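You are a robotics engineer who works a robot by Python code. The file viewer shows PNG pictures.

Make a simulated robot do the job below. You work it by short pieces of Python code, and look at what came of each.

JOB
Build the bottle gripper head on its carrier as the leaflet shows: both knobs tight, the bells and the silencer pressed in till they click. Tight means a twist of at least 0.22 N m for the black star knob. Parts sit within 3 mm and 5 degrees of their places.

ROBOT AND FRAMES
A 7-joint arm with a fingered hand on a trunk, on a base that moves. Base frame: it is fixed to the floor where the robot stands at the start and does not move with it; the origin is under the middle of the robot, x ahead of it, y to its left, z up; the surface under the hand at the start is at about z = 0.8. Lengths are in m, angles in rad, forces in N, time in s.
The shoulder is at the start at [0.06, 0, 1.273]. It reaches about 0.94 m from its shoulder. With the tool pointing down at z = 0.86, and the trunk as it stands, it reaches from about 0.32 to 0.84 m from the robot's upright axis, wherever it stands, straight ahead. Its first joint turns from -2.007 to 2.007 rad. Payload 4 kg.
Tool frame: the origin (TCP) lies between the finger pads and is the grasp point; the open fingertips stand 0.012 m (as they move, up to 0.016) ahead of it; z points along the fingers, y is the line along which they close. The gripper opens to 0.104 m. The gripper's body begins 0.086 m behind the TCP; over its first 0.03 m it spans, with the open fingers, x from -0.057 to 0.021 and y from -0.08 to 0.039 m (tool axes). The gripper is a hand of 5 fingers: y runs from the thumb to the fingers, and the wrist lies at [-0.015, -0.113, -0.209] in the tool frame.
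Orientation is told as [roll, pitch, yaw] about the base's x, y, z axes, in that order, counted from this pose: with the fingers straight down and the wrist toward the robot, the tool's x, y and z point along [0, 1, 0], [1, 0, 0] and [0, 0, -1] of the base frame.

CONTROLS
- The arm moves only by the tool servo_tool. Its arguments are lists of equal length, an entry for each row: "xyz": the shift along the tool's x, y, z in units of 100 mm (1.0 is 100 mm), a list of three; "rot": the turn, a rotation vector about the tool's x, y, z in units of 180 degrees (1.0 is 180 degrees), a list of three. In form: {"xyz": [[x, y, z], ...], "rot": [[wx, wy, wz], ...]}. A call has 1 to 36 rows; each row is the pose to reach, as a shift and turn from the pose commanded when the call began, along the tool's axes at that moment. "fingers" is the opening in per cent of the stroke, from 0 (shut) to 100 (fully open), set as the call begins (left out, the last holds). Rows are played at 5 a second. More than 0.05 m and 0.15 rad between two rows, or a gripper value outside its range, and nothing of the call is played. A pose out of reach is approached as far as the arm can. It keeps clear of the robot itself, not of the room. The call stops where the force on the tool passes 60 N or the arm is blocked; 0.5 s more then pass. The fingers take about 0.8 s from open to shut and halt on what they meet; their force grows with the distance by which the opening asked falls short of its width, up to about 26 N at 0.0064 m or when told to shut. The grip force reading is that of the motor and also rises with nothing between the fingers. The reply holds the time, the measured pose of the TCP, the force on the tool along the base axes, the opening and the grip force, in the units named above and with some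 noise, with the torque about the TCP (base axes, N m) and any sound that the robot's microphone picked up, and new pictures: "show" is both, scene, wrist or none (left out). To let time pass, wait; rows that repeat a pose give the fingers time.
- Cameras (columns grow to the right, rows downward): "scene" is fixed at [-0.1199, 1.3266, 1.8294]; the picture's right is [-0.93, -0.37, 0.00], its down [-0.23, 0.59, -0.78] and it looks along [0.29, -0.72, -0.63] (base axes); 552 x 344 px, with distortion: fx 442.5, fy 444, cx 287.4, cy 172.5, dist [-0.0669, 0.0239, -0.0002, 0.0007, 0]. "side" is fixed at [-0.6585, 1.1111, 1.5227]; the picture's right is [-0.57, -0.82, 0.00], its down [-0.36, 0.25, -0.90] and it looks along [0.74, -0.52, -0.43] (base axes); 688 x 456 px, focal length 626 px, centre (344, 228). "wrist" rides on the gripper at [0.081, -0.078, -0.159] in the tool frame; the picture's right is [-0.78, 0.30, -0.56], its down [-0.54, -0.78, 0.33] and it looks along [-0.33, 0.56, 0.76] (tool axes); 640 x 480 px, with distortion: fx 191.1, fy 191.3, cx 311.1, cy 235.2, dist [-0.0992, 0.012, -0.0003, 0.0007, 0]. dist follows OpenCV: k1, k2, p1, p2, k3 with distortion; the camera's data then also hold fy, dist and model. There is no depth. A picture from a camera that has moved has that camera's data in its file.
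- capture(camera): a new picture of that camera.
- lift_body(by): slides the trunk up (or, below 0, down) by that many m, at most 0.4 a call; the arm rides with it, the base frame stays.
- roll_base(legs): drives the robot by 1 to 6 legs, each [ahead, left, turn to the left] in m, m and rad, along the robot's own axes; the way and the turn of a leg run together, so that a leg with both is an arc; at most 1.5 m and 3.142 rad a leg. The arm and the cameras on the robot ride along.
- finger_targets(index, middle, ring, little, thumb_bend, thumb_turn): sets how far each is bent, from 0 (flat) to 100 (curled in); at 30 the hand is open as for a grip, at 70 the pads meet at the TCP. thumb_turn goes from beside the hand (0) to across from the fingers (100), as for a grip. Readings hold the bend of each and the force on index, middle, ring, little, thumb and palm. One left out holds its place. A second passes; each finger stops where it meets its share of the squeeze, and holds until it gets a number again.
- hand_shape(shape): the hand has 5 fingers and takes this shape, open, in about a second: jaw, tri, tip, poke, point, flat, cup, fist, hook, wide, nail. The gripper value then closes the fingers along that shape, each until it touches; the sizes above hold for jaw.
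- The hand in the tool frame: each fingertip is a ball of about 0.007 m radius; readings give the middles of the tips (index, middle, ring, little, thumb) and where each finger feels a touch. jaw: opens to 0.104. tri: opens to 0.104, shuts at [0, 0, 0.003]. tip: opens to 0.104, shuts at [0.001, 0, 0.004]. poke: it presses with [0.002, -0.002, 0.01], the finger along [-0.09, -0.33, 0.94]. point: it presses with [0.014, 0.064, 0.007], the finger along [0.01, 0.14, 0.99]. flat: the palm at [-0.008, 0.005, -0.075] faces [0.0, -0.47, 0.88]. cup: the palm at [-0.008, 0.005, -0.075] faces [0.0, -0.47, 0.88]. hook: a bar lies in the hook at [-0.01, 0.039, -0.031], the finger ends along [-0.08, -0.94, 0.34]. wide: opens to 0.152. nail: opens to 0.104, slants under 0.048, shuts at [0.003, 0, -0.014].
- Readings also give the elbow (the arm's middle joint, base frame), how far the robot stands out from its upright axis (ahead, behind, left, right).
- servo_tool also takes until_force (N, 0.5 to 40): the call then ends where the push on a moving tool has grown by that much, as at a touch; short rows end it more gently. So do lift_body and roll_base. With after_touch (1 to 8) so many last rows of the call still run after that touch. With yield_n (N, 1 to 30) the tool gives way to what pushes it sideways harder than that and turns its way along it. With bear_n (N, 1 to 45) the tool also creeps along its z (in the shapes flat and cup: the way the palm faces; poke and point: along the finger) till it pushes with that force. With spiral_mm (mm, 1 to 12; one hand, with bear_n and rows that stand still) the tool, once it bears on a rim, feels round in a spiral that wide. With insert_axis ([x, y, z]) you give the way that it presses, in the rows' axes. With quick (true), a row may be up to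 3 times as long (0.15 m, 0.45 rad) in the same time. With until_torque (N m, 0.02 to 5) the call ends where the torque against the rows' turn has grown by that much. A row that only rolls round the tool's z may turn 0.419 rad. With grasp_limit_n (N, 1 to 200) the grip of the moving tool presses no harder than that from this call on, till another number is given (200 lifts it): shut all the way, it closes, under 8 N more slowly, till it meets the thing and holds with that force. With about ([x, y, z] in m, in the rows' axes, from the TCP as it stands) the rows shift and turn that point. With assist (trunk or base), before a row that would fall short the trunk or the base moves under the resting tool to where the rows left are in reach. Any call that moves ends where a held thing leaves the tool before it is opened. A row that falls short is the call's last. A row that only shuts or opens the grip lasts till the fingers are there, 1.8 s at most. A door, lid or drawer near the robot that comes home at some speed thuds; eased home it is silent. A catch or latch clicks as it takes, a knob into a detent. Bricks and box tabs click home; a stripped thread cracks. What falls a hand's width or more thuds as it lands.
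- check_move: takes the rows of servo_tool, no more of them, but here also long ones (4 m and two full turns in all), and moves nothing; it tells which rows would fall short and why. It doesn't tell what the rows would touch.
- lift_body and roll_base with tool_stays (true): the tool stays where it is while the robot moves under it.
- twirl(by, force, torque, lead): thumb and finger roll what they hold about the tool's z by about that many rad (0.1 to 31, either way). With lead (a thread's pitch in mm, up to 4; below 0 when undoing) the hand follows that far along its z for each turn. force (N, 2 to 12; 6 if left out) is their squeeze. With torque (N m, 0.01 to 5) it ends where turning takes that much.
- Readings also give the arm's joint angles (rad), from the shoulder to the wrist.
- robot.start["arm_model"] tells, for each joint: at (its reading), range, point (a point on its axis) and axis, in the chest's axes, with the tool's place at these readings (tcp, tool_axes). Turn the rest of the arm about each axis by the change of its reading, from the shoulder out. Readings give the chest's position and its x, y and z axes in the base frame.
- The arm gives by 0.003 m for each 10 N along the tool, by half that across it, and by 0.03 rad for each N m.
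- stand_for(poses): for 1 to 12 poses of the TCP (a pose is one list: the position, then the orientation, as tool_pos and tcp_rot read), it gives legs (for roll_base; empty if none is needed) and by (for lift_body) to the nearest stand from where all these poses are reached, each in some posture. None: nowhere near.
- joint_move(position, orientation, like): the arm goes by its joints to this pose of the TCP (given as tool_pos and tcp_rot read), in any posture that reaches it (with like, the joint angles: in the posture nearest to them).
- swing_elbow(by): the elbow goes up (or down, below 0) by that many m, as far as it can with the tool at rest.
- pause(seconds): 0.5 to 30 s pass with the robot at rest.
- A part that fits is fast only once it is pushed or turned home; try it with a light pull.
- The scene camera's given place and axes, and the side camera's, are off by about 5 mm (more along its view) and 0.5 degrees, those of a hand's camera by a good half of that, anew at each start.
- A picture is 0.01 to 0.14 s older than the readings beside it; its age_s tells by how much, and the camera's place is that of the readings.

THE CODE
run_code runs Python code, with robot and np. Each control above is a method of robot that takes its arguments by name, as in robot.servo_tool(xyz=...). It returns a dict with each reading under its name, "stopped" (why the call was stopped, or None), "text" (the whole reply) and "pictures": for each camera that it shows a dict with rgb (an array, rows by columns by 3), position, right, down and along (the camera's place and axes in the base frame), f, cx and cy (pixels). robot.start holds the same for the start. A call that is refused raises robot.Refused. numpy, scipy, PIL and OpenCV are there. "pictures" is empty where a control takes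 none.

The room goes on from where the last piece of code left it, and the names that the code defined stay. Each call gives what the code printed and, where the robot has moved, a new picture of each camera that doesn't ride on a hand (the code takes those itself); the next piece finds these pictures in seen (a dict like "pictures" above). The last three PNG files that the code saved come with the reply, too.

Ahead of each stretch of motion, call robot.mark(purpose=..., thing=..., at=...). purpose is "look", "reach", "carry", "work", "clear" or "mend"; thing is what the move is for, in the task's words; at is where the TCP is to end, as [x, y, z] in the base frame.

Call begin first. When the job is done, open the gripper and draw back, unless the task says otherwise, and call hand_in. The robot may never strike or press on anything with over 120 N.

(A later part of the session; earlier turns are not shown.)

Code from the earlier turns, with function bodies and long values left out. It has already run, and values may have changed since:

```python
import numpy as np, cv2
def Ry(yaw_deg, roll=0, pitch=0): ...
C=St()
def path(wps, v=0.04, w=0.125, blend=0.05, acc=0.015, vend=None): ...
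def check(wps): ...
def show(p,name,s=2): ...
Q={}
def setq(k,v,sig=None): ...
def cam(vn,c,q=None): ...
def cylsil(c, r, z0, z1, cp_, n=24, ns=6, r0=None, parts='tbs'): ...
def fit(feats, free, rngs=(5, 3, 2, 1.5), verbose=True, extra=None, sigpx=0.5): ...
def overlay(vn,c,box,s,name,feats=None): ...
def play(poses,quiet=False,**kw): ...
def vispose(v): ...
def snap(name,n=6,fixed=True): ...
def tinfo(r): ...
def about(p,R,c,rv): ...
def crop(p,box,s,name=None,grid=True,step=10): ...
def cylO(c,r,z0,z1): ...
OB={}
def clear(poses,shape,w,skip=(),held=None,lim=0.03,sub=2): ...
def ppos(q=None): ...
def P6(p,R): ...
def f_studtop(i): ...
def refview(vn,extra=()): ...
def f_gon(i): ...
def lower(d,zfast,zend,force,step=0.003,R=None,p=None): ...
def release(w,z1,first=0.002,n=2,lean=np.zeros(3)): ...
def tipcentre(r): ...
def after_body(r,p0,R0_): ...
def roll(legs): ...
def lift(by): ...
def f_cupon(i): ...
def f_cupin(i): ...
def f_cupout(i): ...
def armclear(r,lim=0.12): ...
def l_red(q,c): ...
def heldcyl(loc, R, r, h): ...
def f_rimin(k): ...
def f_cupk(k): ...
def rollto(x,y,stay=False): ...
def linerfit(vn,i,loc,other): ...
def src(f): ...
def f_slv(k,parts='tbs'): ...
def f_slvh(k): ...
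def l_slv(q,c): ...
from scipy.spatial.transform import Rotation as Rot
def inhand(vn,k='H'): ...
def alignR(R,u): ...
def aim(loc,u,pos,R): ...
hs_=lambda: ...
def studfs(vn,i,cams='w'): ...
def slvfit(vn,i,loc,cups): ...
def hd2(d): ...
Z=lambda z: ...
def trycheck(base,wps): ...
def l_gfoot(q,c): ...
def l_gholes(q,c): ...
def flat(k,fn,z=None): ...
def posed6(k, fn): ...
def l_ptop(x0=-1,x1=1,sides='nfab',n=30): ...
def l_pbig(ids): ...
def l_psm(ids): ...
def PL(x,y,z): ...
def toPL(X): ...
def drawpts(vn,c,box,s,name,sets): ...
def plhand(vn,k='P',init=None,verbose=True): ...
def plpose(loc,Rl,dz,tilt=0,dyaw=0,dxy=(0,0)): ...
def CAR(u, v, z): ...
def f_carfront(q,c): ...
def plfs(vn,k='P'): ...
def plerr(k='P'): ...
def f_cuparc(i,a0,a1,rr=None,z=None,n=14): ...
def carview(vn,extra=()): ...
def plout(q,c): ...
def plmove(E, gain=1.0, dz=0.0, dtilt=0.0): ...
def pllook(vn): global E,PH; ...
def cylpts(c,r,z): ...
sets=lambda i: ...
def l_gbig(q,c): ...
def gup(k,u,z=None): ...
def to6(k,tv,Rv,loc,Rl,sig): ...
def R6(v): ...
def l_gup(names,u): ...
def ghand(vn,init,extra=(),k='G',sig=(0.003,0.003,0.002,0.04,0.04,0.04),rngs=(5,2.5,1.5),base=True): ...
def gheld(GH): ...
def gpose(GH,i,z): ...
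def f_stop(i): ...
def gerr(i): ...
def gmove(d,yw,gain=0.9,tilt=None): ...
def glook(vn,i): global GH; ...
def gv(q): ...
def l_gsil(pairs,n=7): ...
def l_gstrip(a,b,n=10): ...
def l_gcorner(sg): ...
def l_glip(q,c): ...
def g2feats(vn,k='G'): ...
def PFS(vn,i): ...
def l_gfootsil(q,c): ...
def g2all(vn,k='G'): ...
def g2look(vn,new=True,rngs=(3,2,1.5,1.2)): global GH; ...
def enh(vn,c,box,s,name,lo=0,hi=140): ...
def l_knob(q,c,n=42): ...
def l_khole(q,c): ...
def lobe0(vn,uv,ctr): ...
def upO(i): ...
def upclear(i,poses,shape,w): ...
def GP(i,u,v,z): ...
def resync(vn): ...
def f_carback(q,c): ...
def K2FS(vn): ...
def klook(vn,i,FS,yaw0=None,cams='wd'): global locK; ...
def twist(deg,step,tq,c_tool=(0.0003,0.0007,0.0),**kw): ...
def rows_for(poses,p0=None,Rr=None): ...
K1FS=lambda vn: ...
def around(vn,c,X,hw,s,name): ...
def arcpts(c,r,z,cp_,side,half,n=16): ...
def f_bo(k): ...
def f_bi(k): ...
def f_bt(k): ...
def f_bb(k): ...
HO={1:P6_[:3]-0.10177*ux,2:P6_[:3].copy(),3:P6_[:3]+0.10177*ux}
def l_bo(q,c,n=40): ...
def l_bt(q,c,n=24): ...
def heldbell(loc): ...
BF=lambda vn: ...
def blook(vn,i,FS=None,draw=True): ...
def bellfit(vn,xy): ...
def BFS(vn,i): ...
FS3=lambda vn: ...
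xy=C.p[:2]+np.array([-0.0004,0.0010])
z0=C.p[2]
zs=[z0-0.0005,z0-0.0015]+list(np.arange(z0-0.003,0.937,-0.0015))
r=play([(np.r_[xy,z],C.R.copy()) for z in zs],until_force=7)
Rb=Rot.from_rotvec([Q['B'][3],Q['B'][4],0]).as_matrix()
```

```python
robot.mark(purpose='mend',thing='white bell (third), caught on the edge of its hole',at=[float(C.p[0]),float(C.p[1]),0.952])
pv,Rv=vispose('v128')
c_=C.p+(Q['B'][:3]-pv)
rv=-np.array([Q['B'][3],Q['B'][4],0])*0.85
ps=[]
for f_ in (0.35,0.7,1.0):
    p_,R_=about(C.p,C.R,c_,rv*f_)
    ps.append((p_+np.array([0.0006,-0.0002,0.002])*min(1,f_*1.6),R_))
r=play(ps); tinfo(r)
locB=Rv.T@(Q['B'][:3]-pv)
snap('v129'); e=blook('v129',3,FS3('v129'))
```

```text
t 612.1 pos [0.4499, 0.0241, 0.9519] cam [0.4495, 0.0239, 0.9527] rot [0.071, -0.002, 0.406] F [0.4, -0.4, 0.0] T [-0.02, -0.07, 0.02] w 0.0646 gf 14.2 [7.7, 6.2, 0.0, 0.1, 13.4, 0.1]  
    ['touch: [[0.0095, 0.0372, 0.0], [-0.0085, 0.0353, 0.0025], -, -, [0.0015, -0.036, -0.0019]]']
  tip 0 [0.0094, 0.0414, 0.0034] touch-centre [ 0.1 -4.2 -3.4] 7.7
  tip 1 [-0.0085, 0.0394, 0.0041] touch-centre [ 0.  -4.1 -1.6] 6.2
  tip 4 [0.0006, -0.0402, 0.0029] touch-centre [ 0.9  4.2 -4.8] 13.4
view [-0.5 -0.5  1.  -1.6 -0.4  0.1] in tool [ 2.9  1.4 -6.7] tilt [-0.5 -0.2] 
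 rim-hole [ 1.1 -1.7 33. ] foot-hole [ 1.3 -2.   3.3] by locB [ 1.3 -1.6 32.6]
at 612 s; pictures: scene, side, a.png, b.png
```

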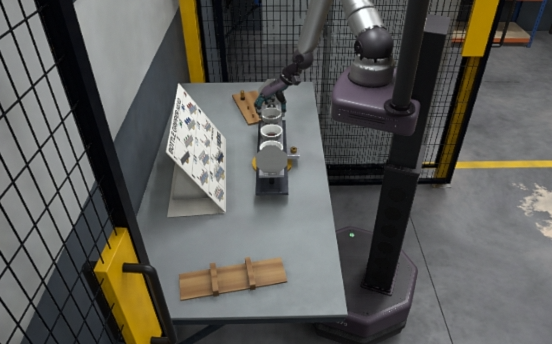

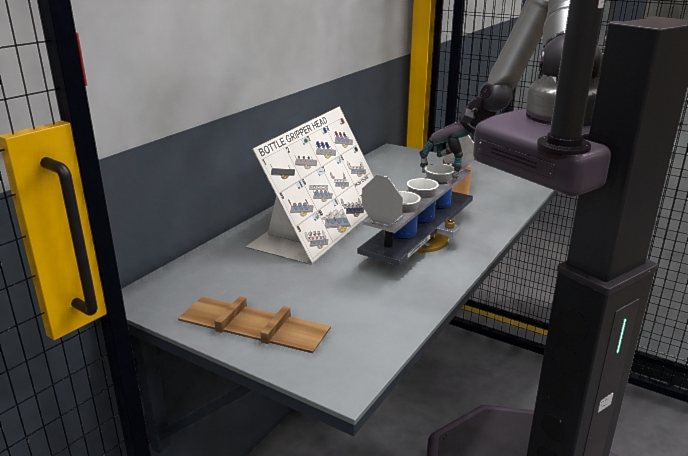

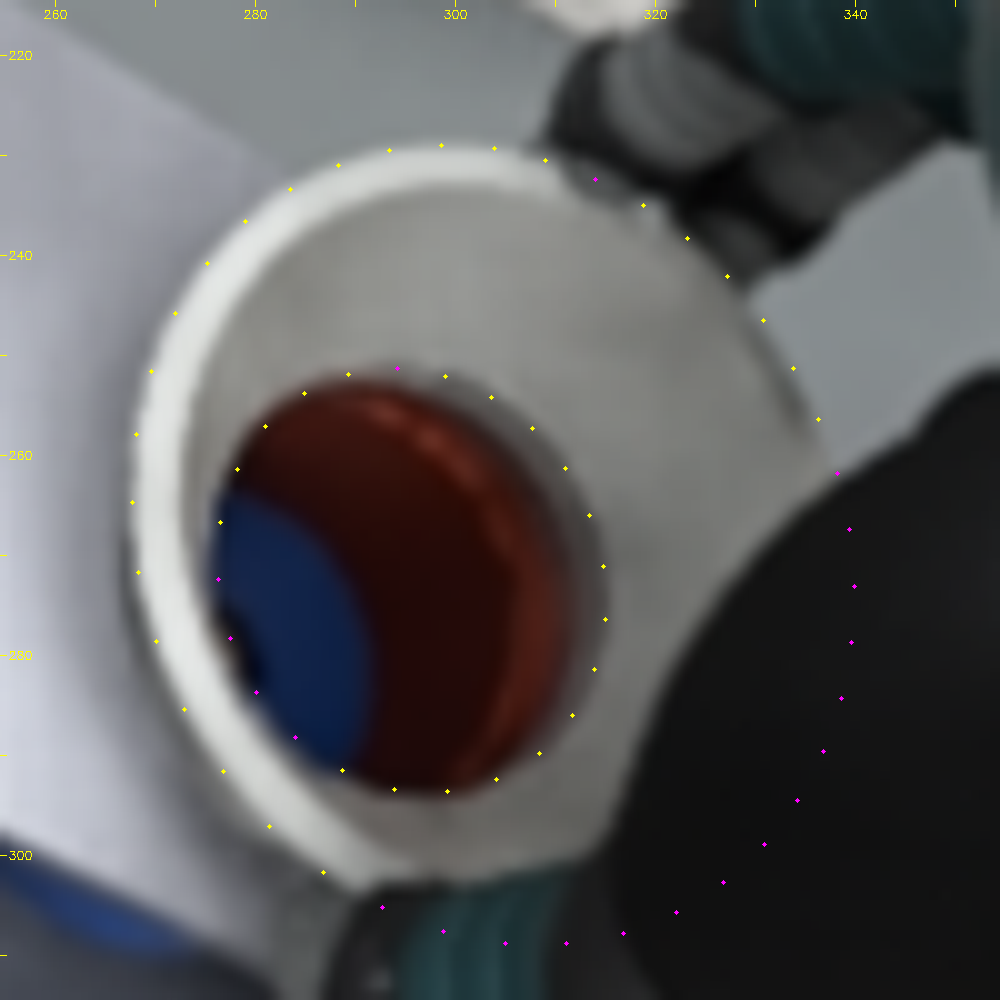

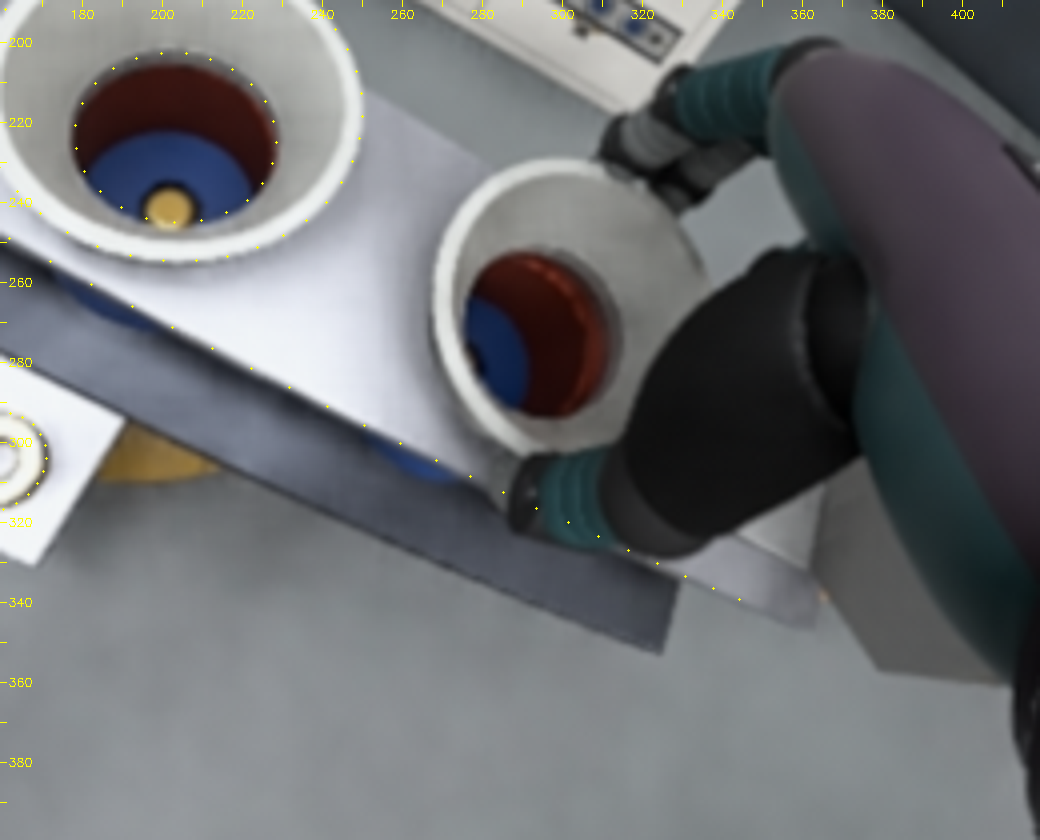

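```python
xy=C.p[:2]+np.array([-0.0004,0.0015]); z0=C.p[2]
r=play([(np.r_[xy,z0-0.0005],C.R.copy()),(np.r_[xy,z0-0.001],C.R.copy())])
snap('v130'); e=blook('v130',3,FS3('v130'),draw=False)
```

```text
t 612.9 pos [0.449, 0.0267, 0.9505] cam [0.4476, 0.0246, 0.9501] rot [0.071, 0.0, 0.406] F [-0.7, -0.4, -0.4] T [-0.01, 0.03, -0.03] w 0.0654 gf 13.9 [7.2, 6.3, 0.1, 0.0, 13.4, 0.0]  
    ['touch: [[0.008, 0.0373, -0.0002], [-0.008, 0.0349, 0.0029], -, -, [0.0014, -0.0359, -0.0012]]']
view [-0.6 -2.   0.6 -0.7 -0.4  1.1] in tool [ 2.5  1.2 -6.7] tilt [0.1 0.5] 
 rim-hole [-0.2 -0.2 31. ] foot-hole [-0.4 -0.1  1.3] by locB [ 0.   0.4 30.7]
at 613 s; pictures: scene, side
```

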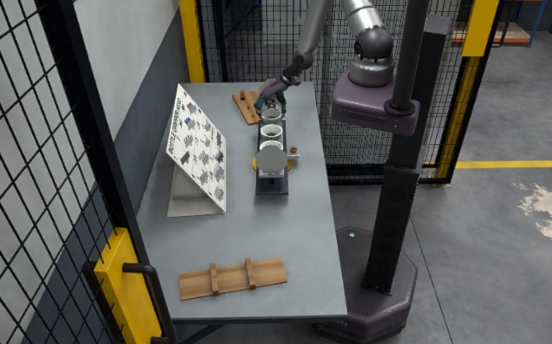

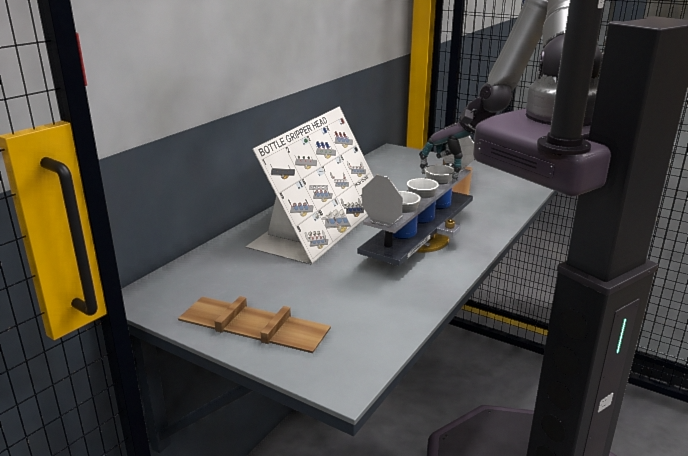

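```python
robot.mark(purpose='work',thing='white bell (third), press in',at=[float(C.p[0]),float(C.p[1]),0.943])
xy=C.p[:2]+np.array([0.0003,0.0001]); z0=C.p[2]
zs=list(np.arange(z0-0.001,0.937,-0.0014))
r=play([(np.r_[xy,z],C.R.copy()) for z in zs],until_force=7)
tinfo(r)
snap('v131'); e=blook('v131',3,FS3('v131'))
```

```text
t 614.8 pos [0.4471, 0.0259, 0.944] cam [0.4473, 0.0247, 0.9449] rot [0.074, -0.001, 0.408] F [-1.2, 0.8, 0.0] T [0.03, -0.04, 0.02] w 0.0653 gf 13.8 [7.4, 6.1, 0.0, 0.0, 13.6, 0.0] STOP: stopped in row 7: the force on the tool changed by as much as was asked; the commanded pose now lies on the row's line, as far along as the tool got
    ['touch: [[0.0085, 0.037, 0.0003], [-0.0085, 0.0351, 0.0024], -, -, [0.0007, -0.036, -0.0031]]', 'heard: snap']
  tip 0 [0.0089, 0.0409, 0.0042] touch-centre [-0.4 -3.9 -3.9] 7.4
  tip 1 [-0.0085, 0.0394, 0.0041] touch-centre [ 0.  -4.3 -1.7] 6.1
  tip 4 [-0.0005, -0.0403, 0.0033] touch-centre [ 1.2  4.3 -6.4] 13.6
view [-0.3 -1.3  1.2  0.8 -0.8  0.5] in tool [ 2.6  1.2 -6.7] tilt [0.1 0. ] 
 rim-hole [-0.3 -0.4 25.4] foot-hole [-0.3 -0.4 -4.3] by locB [ 0.1  0.  25.2]
at 615 s; pictures: scene, side, a.png, b.png
```

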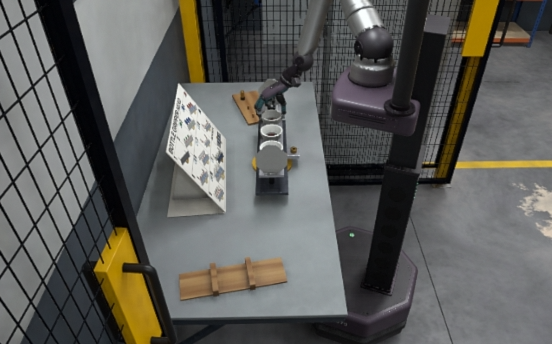

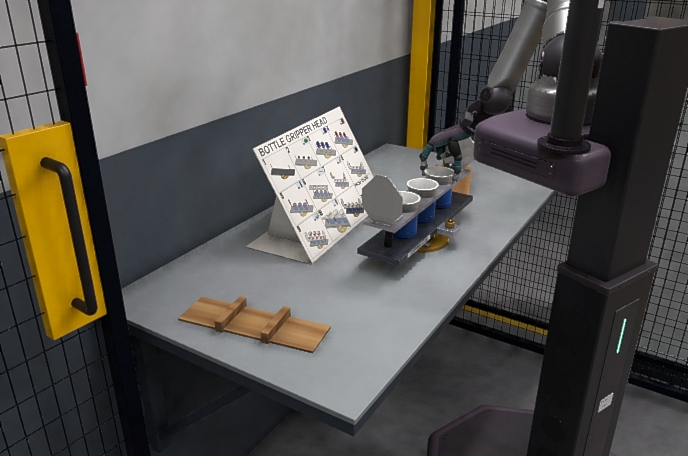

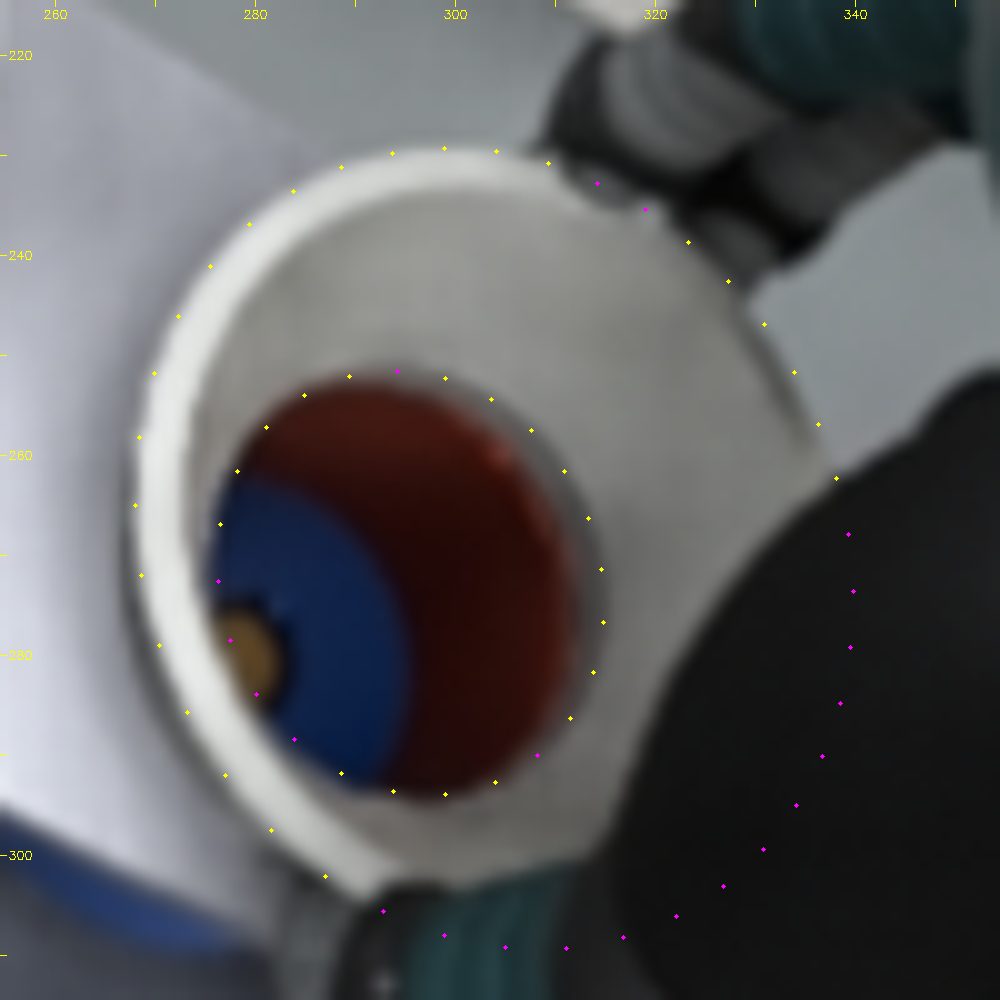

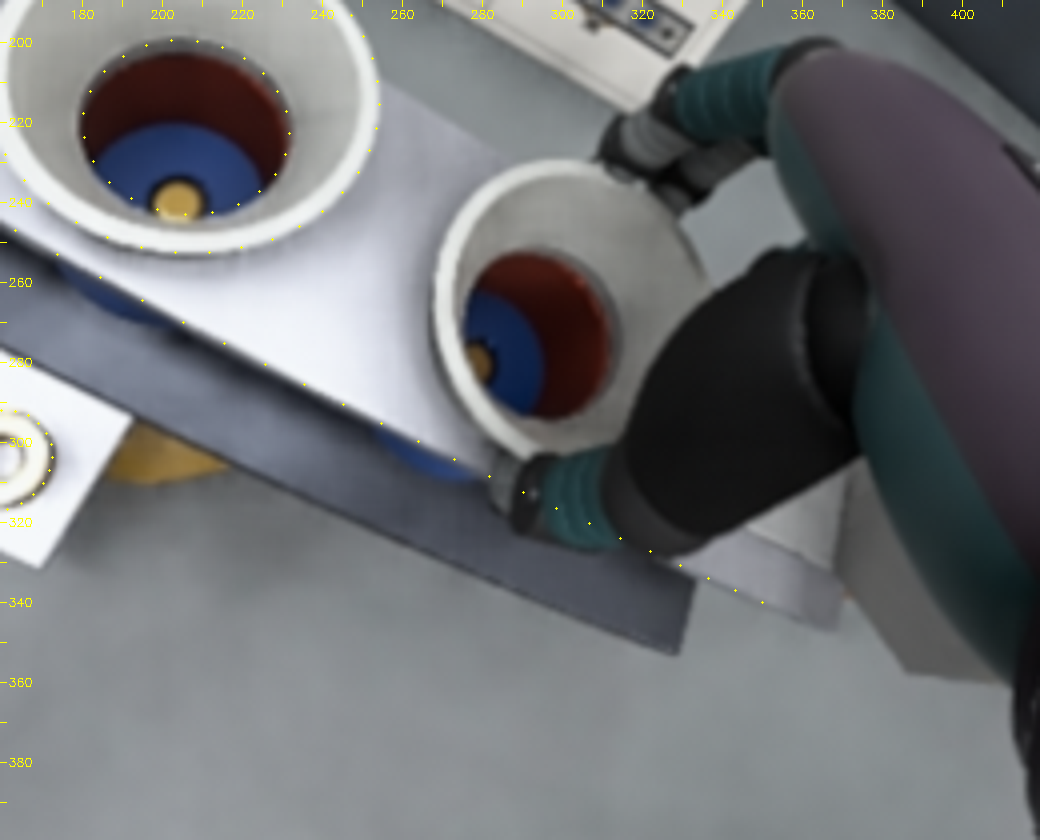

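```python
robot.mark(purpose='work',thing='white bell (third), light pull',at=[float(C.p[0]),float(C.p[1]),0.945])
z0=C.p[2]
r=play([(np.r_[C.p[:2],z0+0.001*k],C.R.copy()) for k in range(1,6)],until_force=3)
print(C.p[2]-z0)
snap('v132'); e=blook('v132',3,FS3('v132'),draw=False)
OB['whiteR']=cylO(HO[3][:2],0.039,0.926,0.950)
around('v124','w',np.r_[Q['sil'][:2],0.83],20,22,'a.png')
around('v106','w',np.r_[Q['sil'][:2],0.83],30,14,'b.png')
around('v122','w',np.r_[ppos()[:2],0.868],22,20,'c.png')
print(ppos(),Q['port'],Q['pt'])
```

```text
t 616.0 pos [0.4468, 0.026, 0.9442] cam [0.447, 0.0248, 0.9452] rot [0.07, -0.002, 0.407] F [-0.2, -0.5, -3.0] T [0.03, -0.03, -0.02] w 0.066 gf 13.9 [7.8, 6.4, 0.0, 0.0, 13.5, 0.0] STOP: stopped in row 4: the force on the tool changed by as much as was asked; the commanded pose now lies on the row's line, as far along as the tool got
    ['touch: [[0.0081, 0.0366, -0.0004], [-0.0071, 0.0356, 0.0028], -, -, [0.0004, -0.0358, -0.0029]]']
0.00019999999999997797
view [-0.5 -1.4  1.   0.3  0.2  0.6] in tool [ 2.3  1.3 -6.7] tilt [ 0.2 -0.1] 
 rim-hole [-0.5 -0.4 25.9] foot-hole [-0.4 -0.3 -3.8] by locB [-0.3  0.2 25.6]
[0.33543494 0.09222421 0.86792869] [0.33519363 0.09172511] [-7.96909882e-02  4.89365802e-05  8.67928695e-01  1.25000000e-02
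  6.10891806e-03]
at 616 s; pictures: scene, side, a.png, b.png, c.png
```

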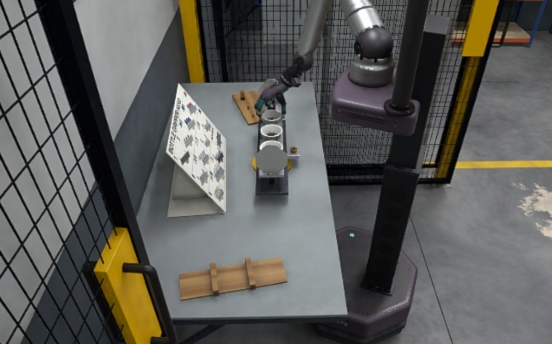

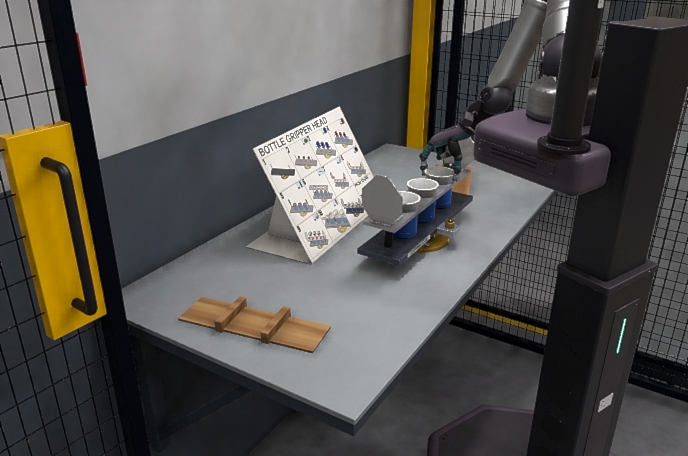

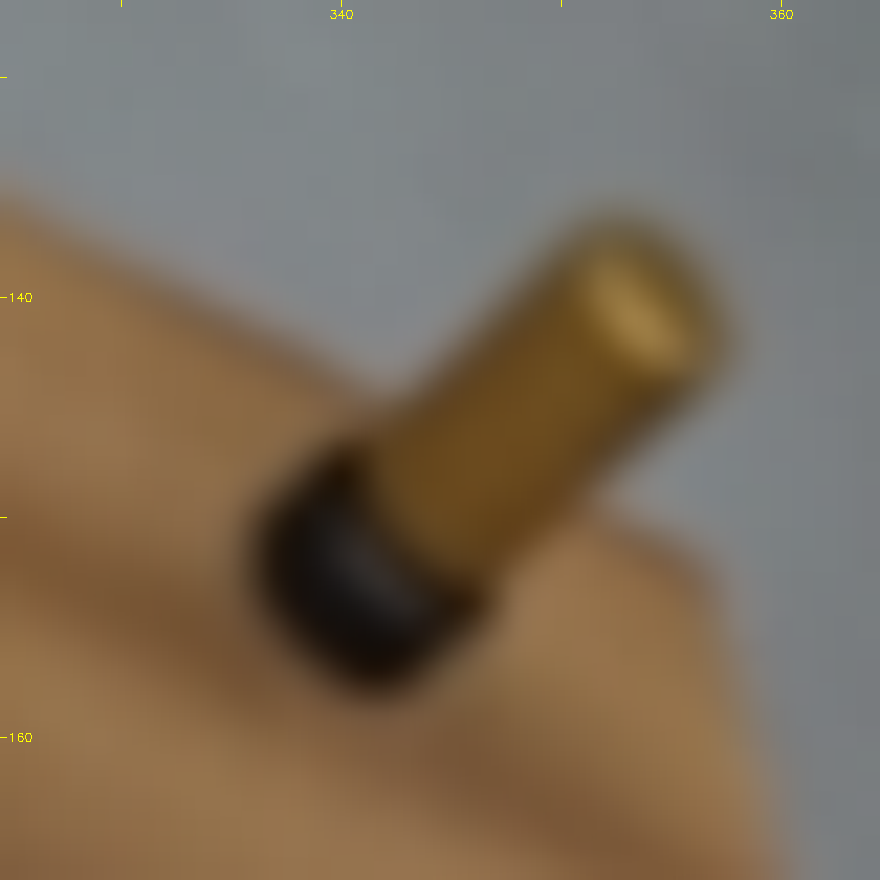

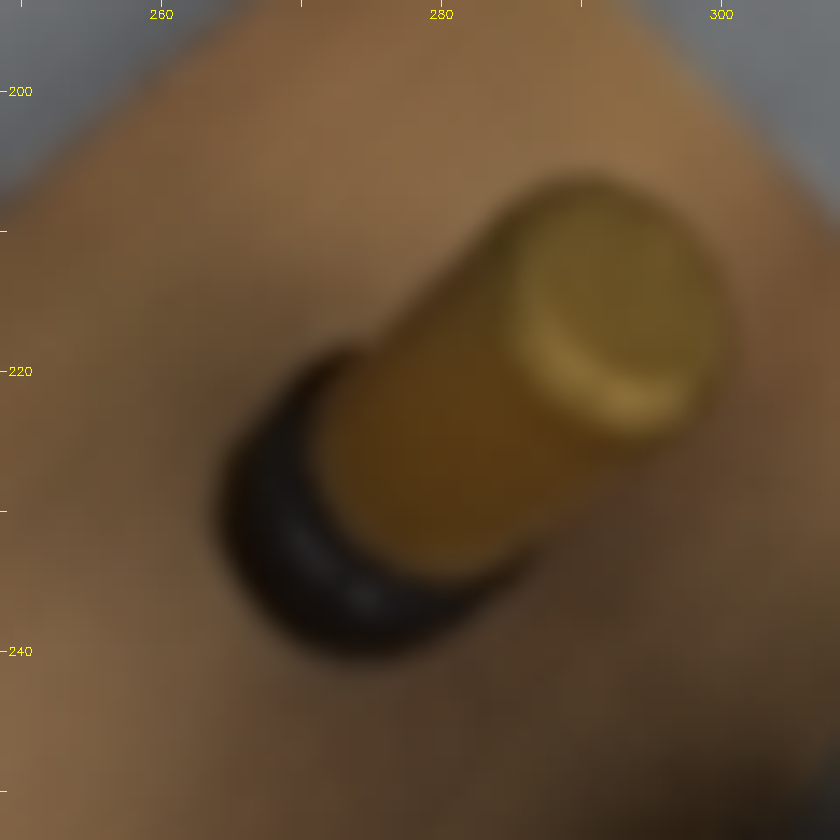

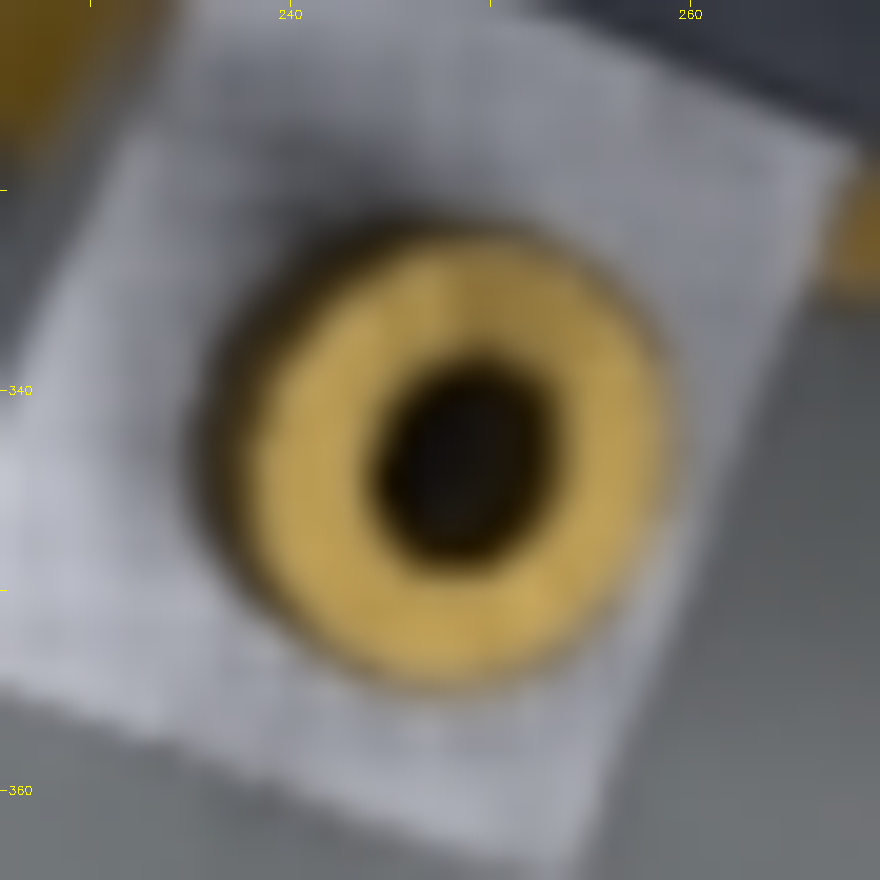

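```python
setq('sd',[0.0085,0.852,0.820,0.0108,0.810],[0.002,0.004,0.004,0.002,0.002])  # body r, top z, body bottom z, socket r, socket bottom z
setq('sil',Q['sil'][:2],[0.005,0.005])
def f_sbody(q,cp_): return cylsil(q['sil'],q['sd'][0],q['sd'][2]+0.004,q['sd'][1]-0.001,cp_,parts='ts')
def f_sbot(q,cp_): return arcpts(q['sil'],q['sd'][0],q['sd'][2],cp_,'near',1.3,10)
def f_sock(q,cp_): return arcpts(q['sil'],q['sd'][3],q['sd'][4],cp_,'near',1.4,12)
fs=[]
for vn in ('v105','v106','v124'):
    setq('dS'+vn,[0,0],[0.003,0.003])
    sh=lambda f,vn=vn: (lambda q,cp_: (lambda XN:(XN[0]+np.r_[q['dS'+vn],0],XN[1]))(f(q,cp_)))
    fs+=[(vn,'w',sh(f_sbody),'ya'),(vn,'w',sh(f_sbot),'y'),(vn,'w',sh(f_sock),'k')]
fit(fs,['sil','sd','dSv105','dSv106','dSv124'],rngs=(4,2.5,1.5,1.2))
overlay('v106','w',(250,195,310,255),14,'a.png')
overlay('v105','w',(245,205,305,265),14,'b.png')
overlay('v124','w',(325,127,365,167),22,'c.png')
```

```text
n 130 med|e| 0.135
  sil [ 0.7122 -0.2521] +- [1.9 1.7]
  sd [0.0078 0.8525 0.8235 0.0103 0.8106] +- [0.1 1.1 1.3 0.3 1.4]
  dSv105 [-0.0007 -0.0011] +- [1.7 1.7]
  dSv106 [-0.001  -0.0002] +- [1.7 1.7]
  dSv124 [0.002  0.0006] +- [2.2 1.7]
at 616 s; pictures: a.png, b.png, c.png
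```

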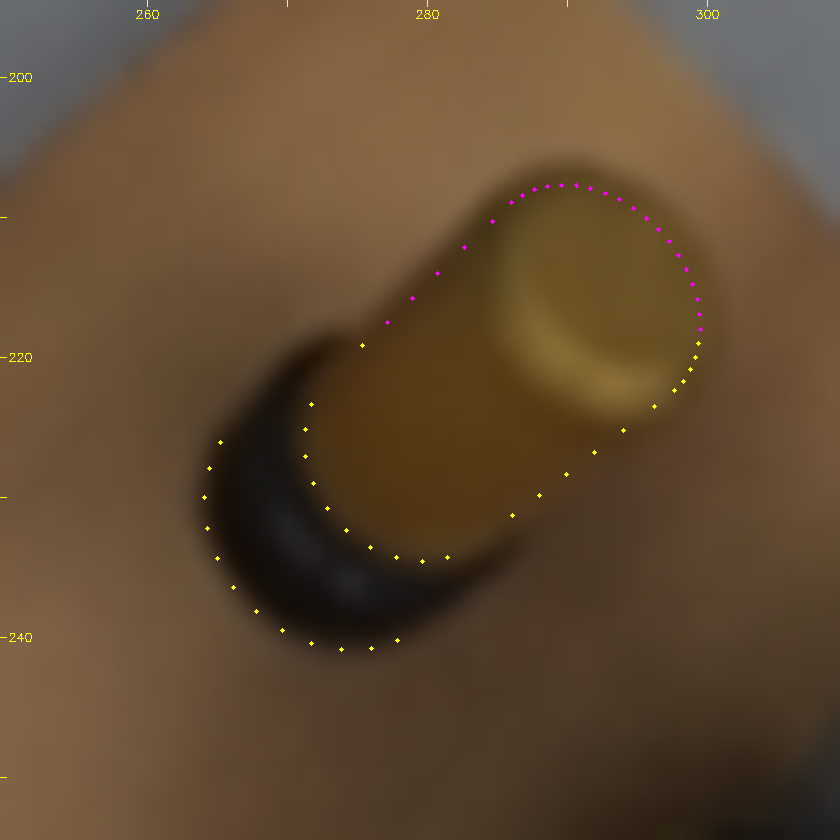

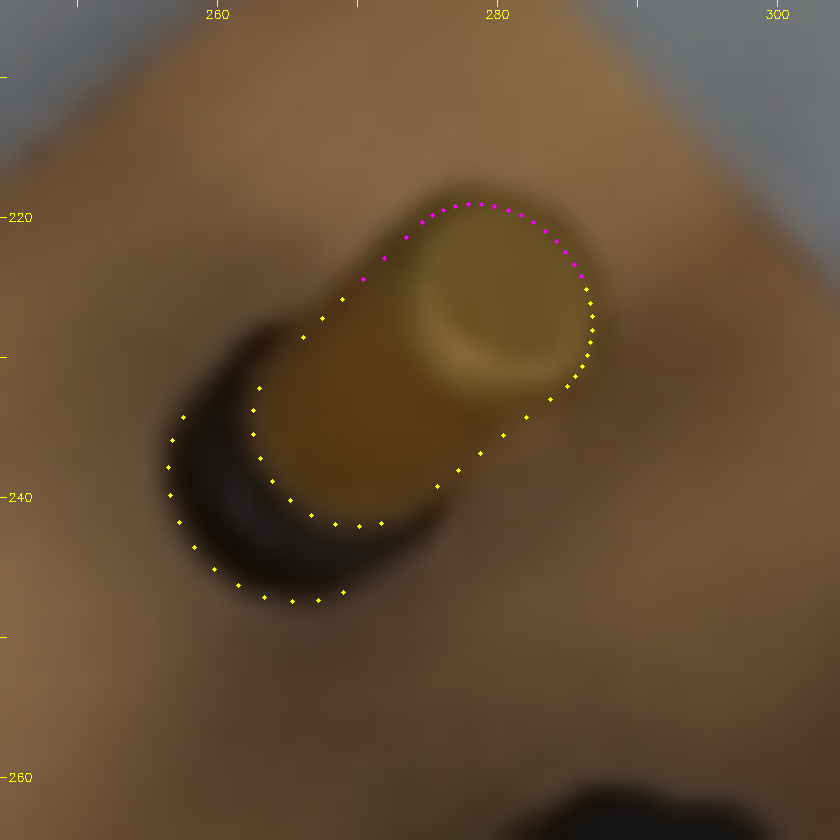

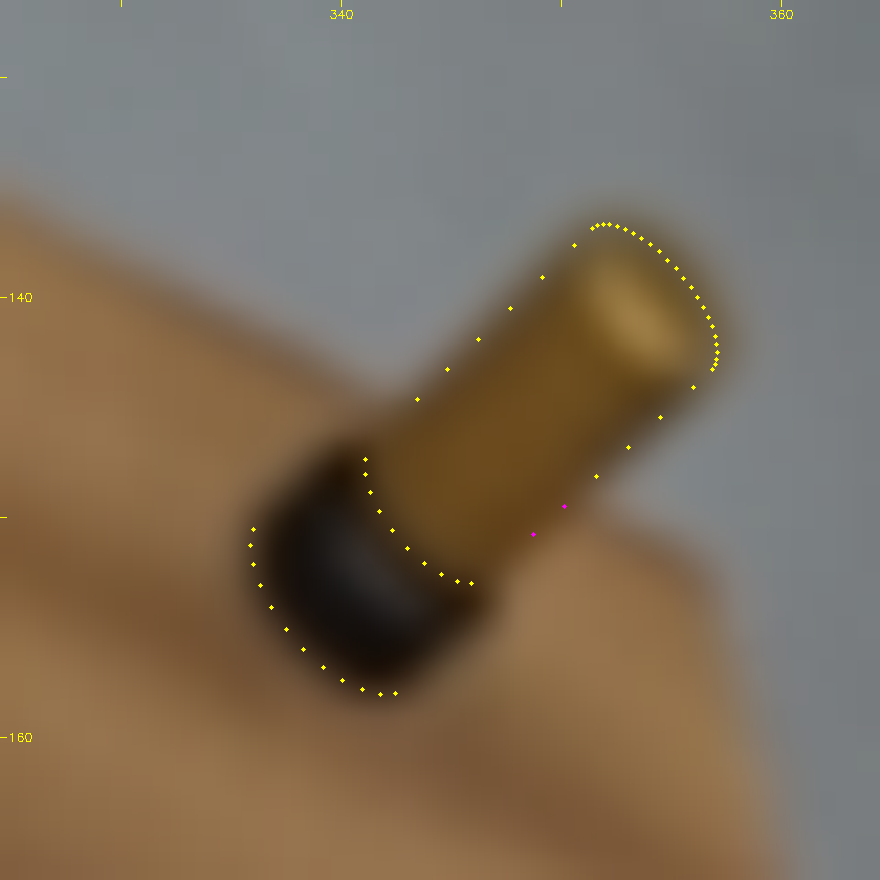

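```python
Q['sil']=np.array([0.7114,-0.2527]); OB['sil']=cylO(Q['sil'],0.0095,0.81,0.854)
PP=ppos()
up=(np.array([C.p[0],C.p[1],1.09]),Ry(23))
sil3=np.r_[Q['sil'],0]
for yw in (-70,-55,-40,-20,0):
    R=Ry(yw); p_=sil3+[0,0,0.846]
    print('pick',yw,check([up,(p_+[-0.05,0.05,0.2],R),(p_,R)]).split('\n')[0][:70],clear([(p_,R)]*2,'tri',0.05,skip=('sil','table'),lim=0.08))
for yw in (-100,-85,-67,-50,-35):
    R=Ry(yw); p_=PP+[0,0,0.022]
    print('port',yw,check([up,(sil3+[-0.05,0.05,1.0],Ry(-40)),(np.array([0.45,0.0,1.10]),R),(p_+[0,0,0.14],R),(p_,R)]).split('\n')[0][:110],clear([(p_,R)]*2,'tri',0.017,skip=('port',),lim=0.04),clear([(p_,R)]*2,'tri',0.045,skip=('port',),lim=0.02))
```

```text
pick -70 every row is in reach [('pegB', 49, 'thumb', 0)]
pick -55 every row is in reach [('pegB', 45, 'thumb', 0)]
pick -40 every row is in reach [('pegB', 46, 'thumb', 0)]
pick -20 every row is in reach [('pegB', 52, 'thumb', 0)]
pick 0 every row is in reach [('pegB', 63, 'thumb', 0)]
port -100 every row is in reach [('plate', 12, 'thumb', 0), ('whiteA', 16, 'thumb', 0), ('cup2', 23, 'thumb', 0), ('carrier', 30, 'thumb', 0)] [('plate', 7, 'thumb', 0), ('whiteA', 16, 'thumb', 0)]
port -85 every row is in reach [('plate', 19, 'thumb', 0), ('whiteA', 25, 'thumb', 0), ('cup2', 31, 'thumb', 0), ('carrier', 31, 'thumb', 0)] [('plate', 17, 'thumb', 0)]
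port -67 every row is in reach [('plate', 21, 'index', 0), ('whiteA', 28, 'index', 0), ('carrier', 29, 'index', 0), ('cup2', 31, 'index', 0)] []
port -50 every row is in reach [('plate', 12, 'index', 0.5), ('whiteA', 19, 'index', 0), ('cup2', 24, 'index', 0), ('carrier', 27, 'index', 0)] [('plate', 10, 'index', 0), ('whiteA', 19, 'index', 0)]
port -35 would fall short: row 5 (row 5: the arm would meet the robot's body; short by 0.099 m and 0.0 rad; the last po [('plate', 5, 'index', 0), ('whiteA', 11, 'index', 0), ('cup2', 16, 'index', 0), ('carrier', 26, 'index', 0), ('whiteR', 37, 'middle', 0)] [('plate', 1, 'index', 0), ('whiteA', 10, 'index', 0), ('cup2', 15, 'index', 0)]
at 616 s; pictures: scene, side
```

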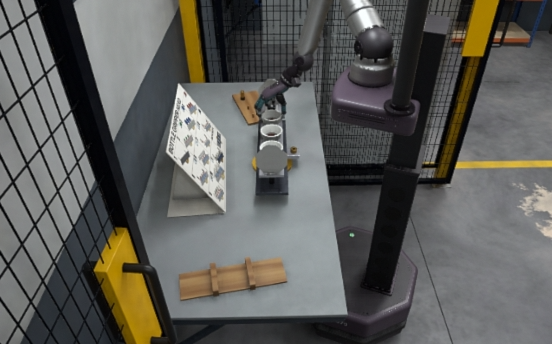

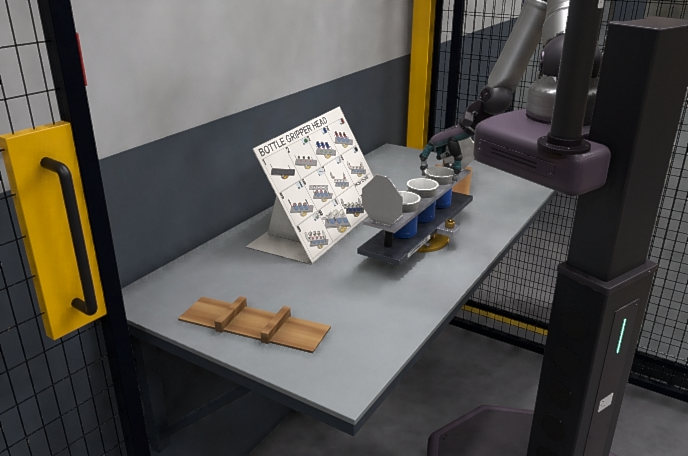

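```python
resync('v132')
RS=Ry(-48)
po=C.p+C.R@np.array([0,0.001,0])
p_save=(C.p.copy(),C.R.copy()); ps1=[p_save,(po,C.R.copy())]; C.p=po
top=np.array([po[0]-0.002,po[1]+0.005,1.035])
ps1+=path([(np.r_[po[:2],0.975],C.R),(top,Ry(22))],v=0.04,vend=0.03,blend=0.02)
C.p,C.R=top,Ry(22)
gS=sil3.copy()
wpsS=[(np.array([0.475,0.02,1.105]),Ry(15)),(np.array([0.60,-0.11,1.10]),Ry(-18)),(gS+[-0.015,0.018,0.97],RS),(gS+[0,0,0.91],RS),(gS+[0,0,0.877],RS)]
ps2=path(wpsS,v=0.04,w=0.125,blend=0.04)
C.p,C.R=p_save
ck=check(ps1+ps2+[(gS+[0,0,0.846],RS)]).split('\n')[0]
c1=clear(ps1,'tri',0.104,lim=0.05); c2=clear(ps2,'tri',0.104,lim=0.06); c3=clear(ps2,'tri',0.045,lim=0.06)
print(len(ps1),len(ps2),ck,c1,c2,c3,sep='\n')
```

```text
6
16
every row is in reach
[('whiteR', 11, 'index', 0), ('plate', 15, 'middle', 0), ('cup3', 26, 'middle', 0), ('kn2', 28, 'ring', 0), ('stud2', 28, 'little', 0), ('gd2', 40, 'ring', 0), ('up2', 42, 'palm', 0)]
[('sil', 46, 'thumb', 15), ('pegB', 48, 'thumb', 15), ('up2', 52, 'thumb', 5.5), ('gd2', 53, 'thumb', 5.5)]
[('sil', 21, 'thumb', 15), ('up2', 54, 'thumb', 5), ('gd2', 54, 'thumb', 5)]
at 616 s; pictures: scene, side
```

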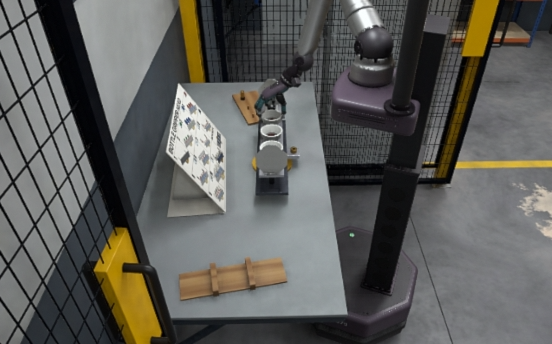

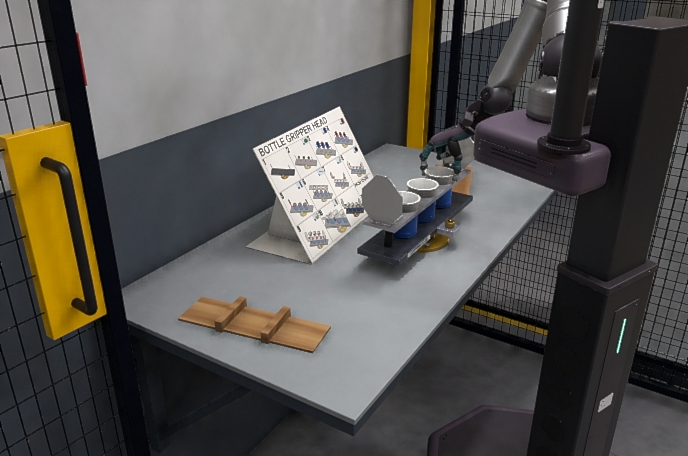

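```python
robot.mark(purpose='clear',thing='white bell (third)',at=[float(x) for x in top])
r=play(ps1,fingers=100)
snap('v133')
robot.mark(purpose='reach',thing='brass silencer',at=[float(gS[0]),float(gS[1]),0.846])
r=play(path(wpsS,v=0.04,w=0.125,blend=0.04),fingers=42)
print(r['fingertips'])
snap('v134')
show(cam('v133','w'),'b.png')
crop(cam('v134','w'),(260,230,340,310),11,'a.png')
```

```text
t 619.0 pos [0.4461, 0.0323, 1.0337] cam [0.4472, 0.0308, 1.0338] rot [0.001, -0.001, 0.38] F [-0.7, -0.3, 0.6] T [-0.02, -0.01, 0.01] w 0.1015 gf 0.1 [0.0, 0.1, 0.0, 0.0, 0.1, 0.0]  
t 622.7 pos [0.7134, -0.2555, 0.8785] cam [0.7126, -0.2565, 0.8781] rot [0.003, 0.001, -0.838] F [0.5, -0.2, -1.0] T [-0.01, 0.0, 0.0] w 0.0436 gf 0.0 [0.1, 0.1, 0.0, 0.0, 0.0, 0.0]  
[[0.0088, 0.0287, 0.0043], [-0.0087, 0.0291, 0.0044], [-0.0254, -0.0071, -0.0547], [-0.036, -0.0073, -0.0613], [0.0002, -0.0286, 0.0027]]
at 623 s; pictures: scene, side, b.png, a.png
```

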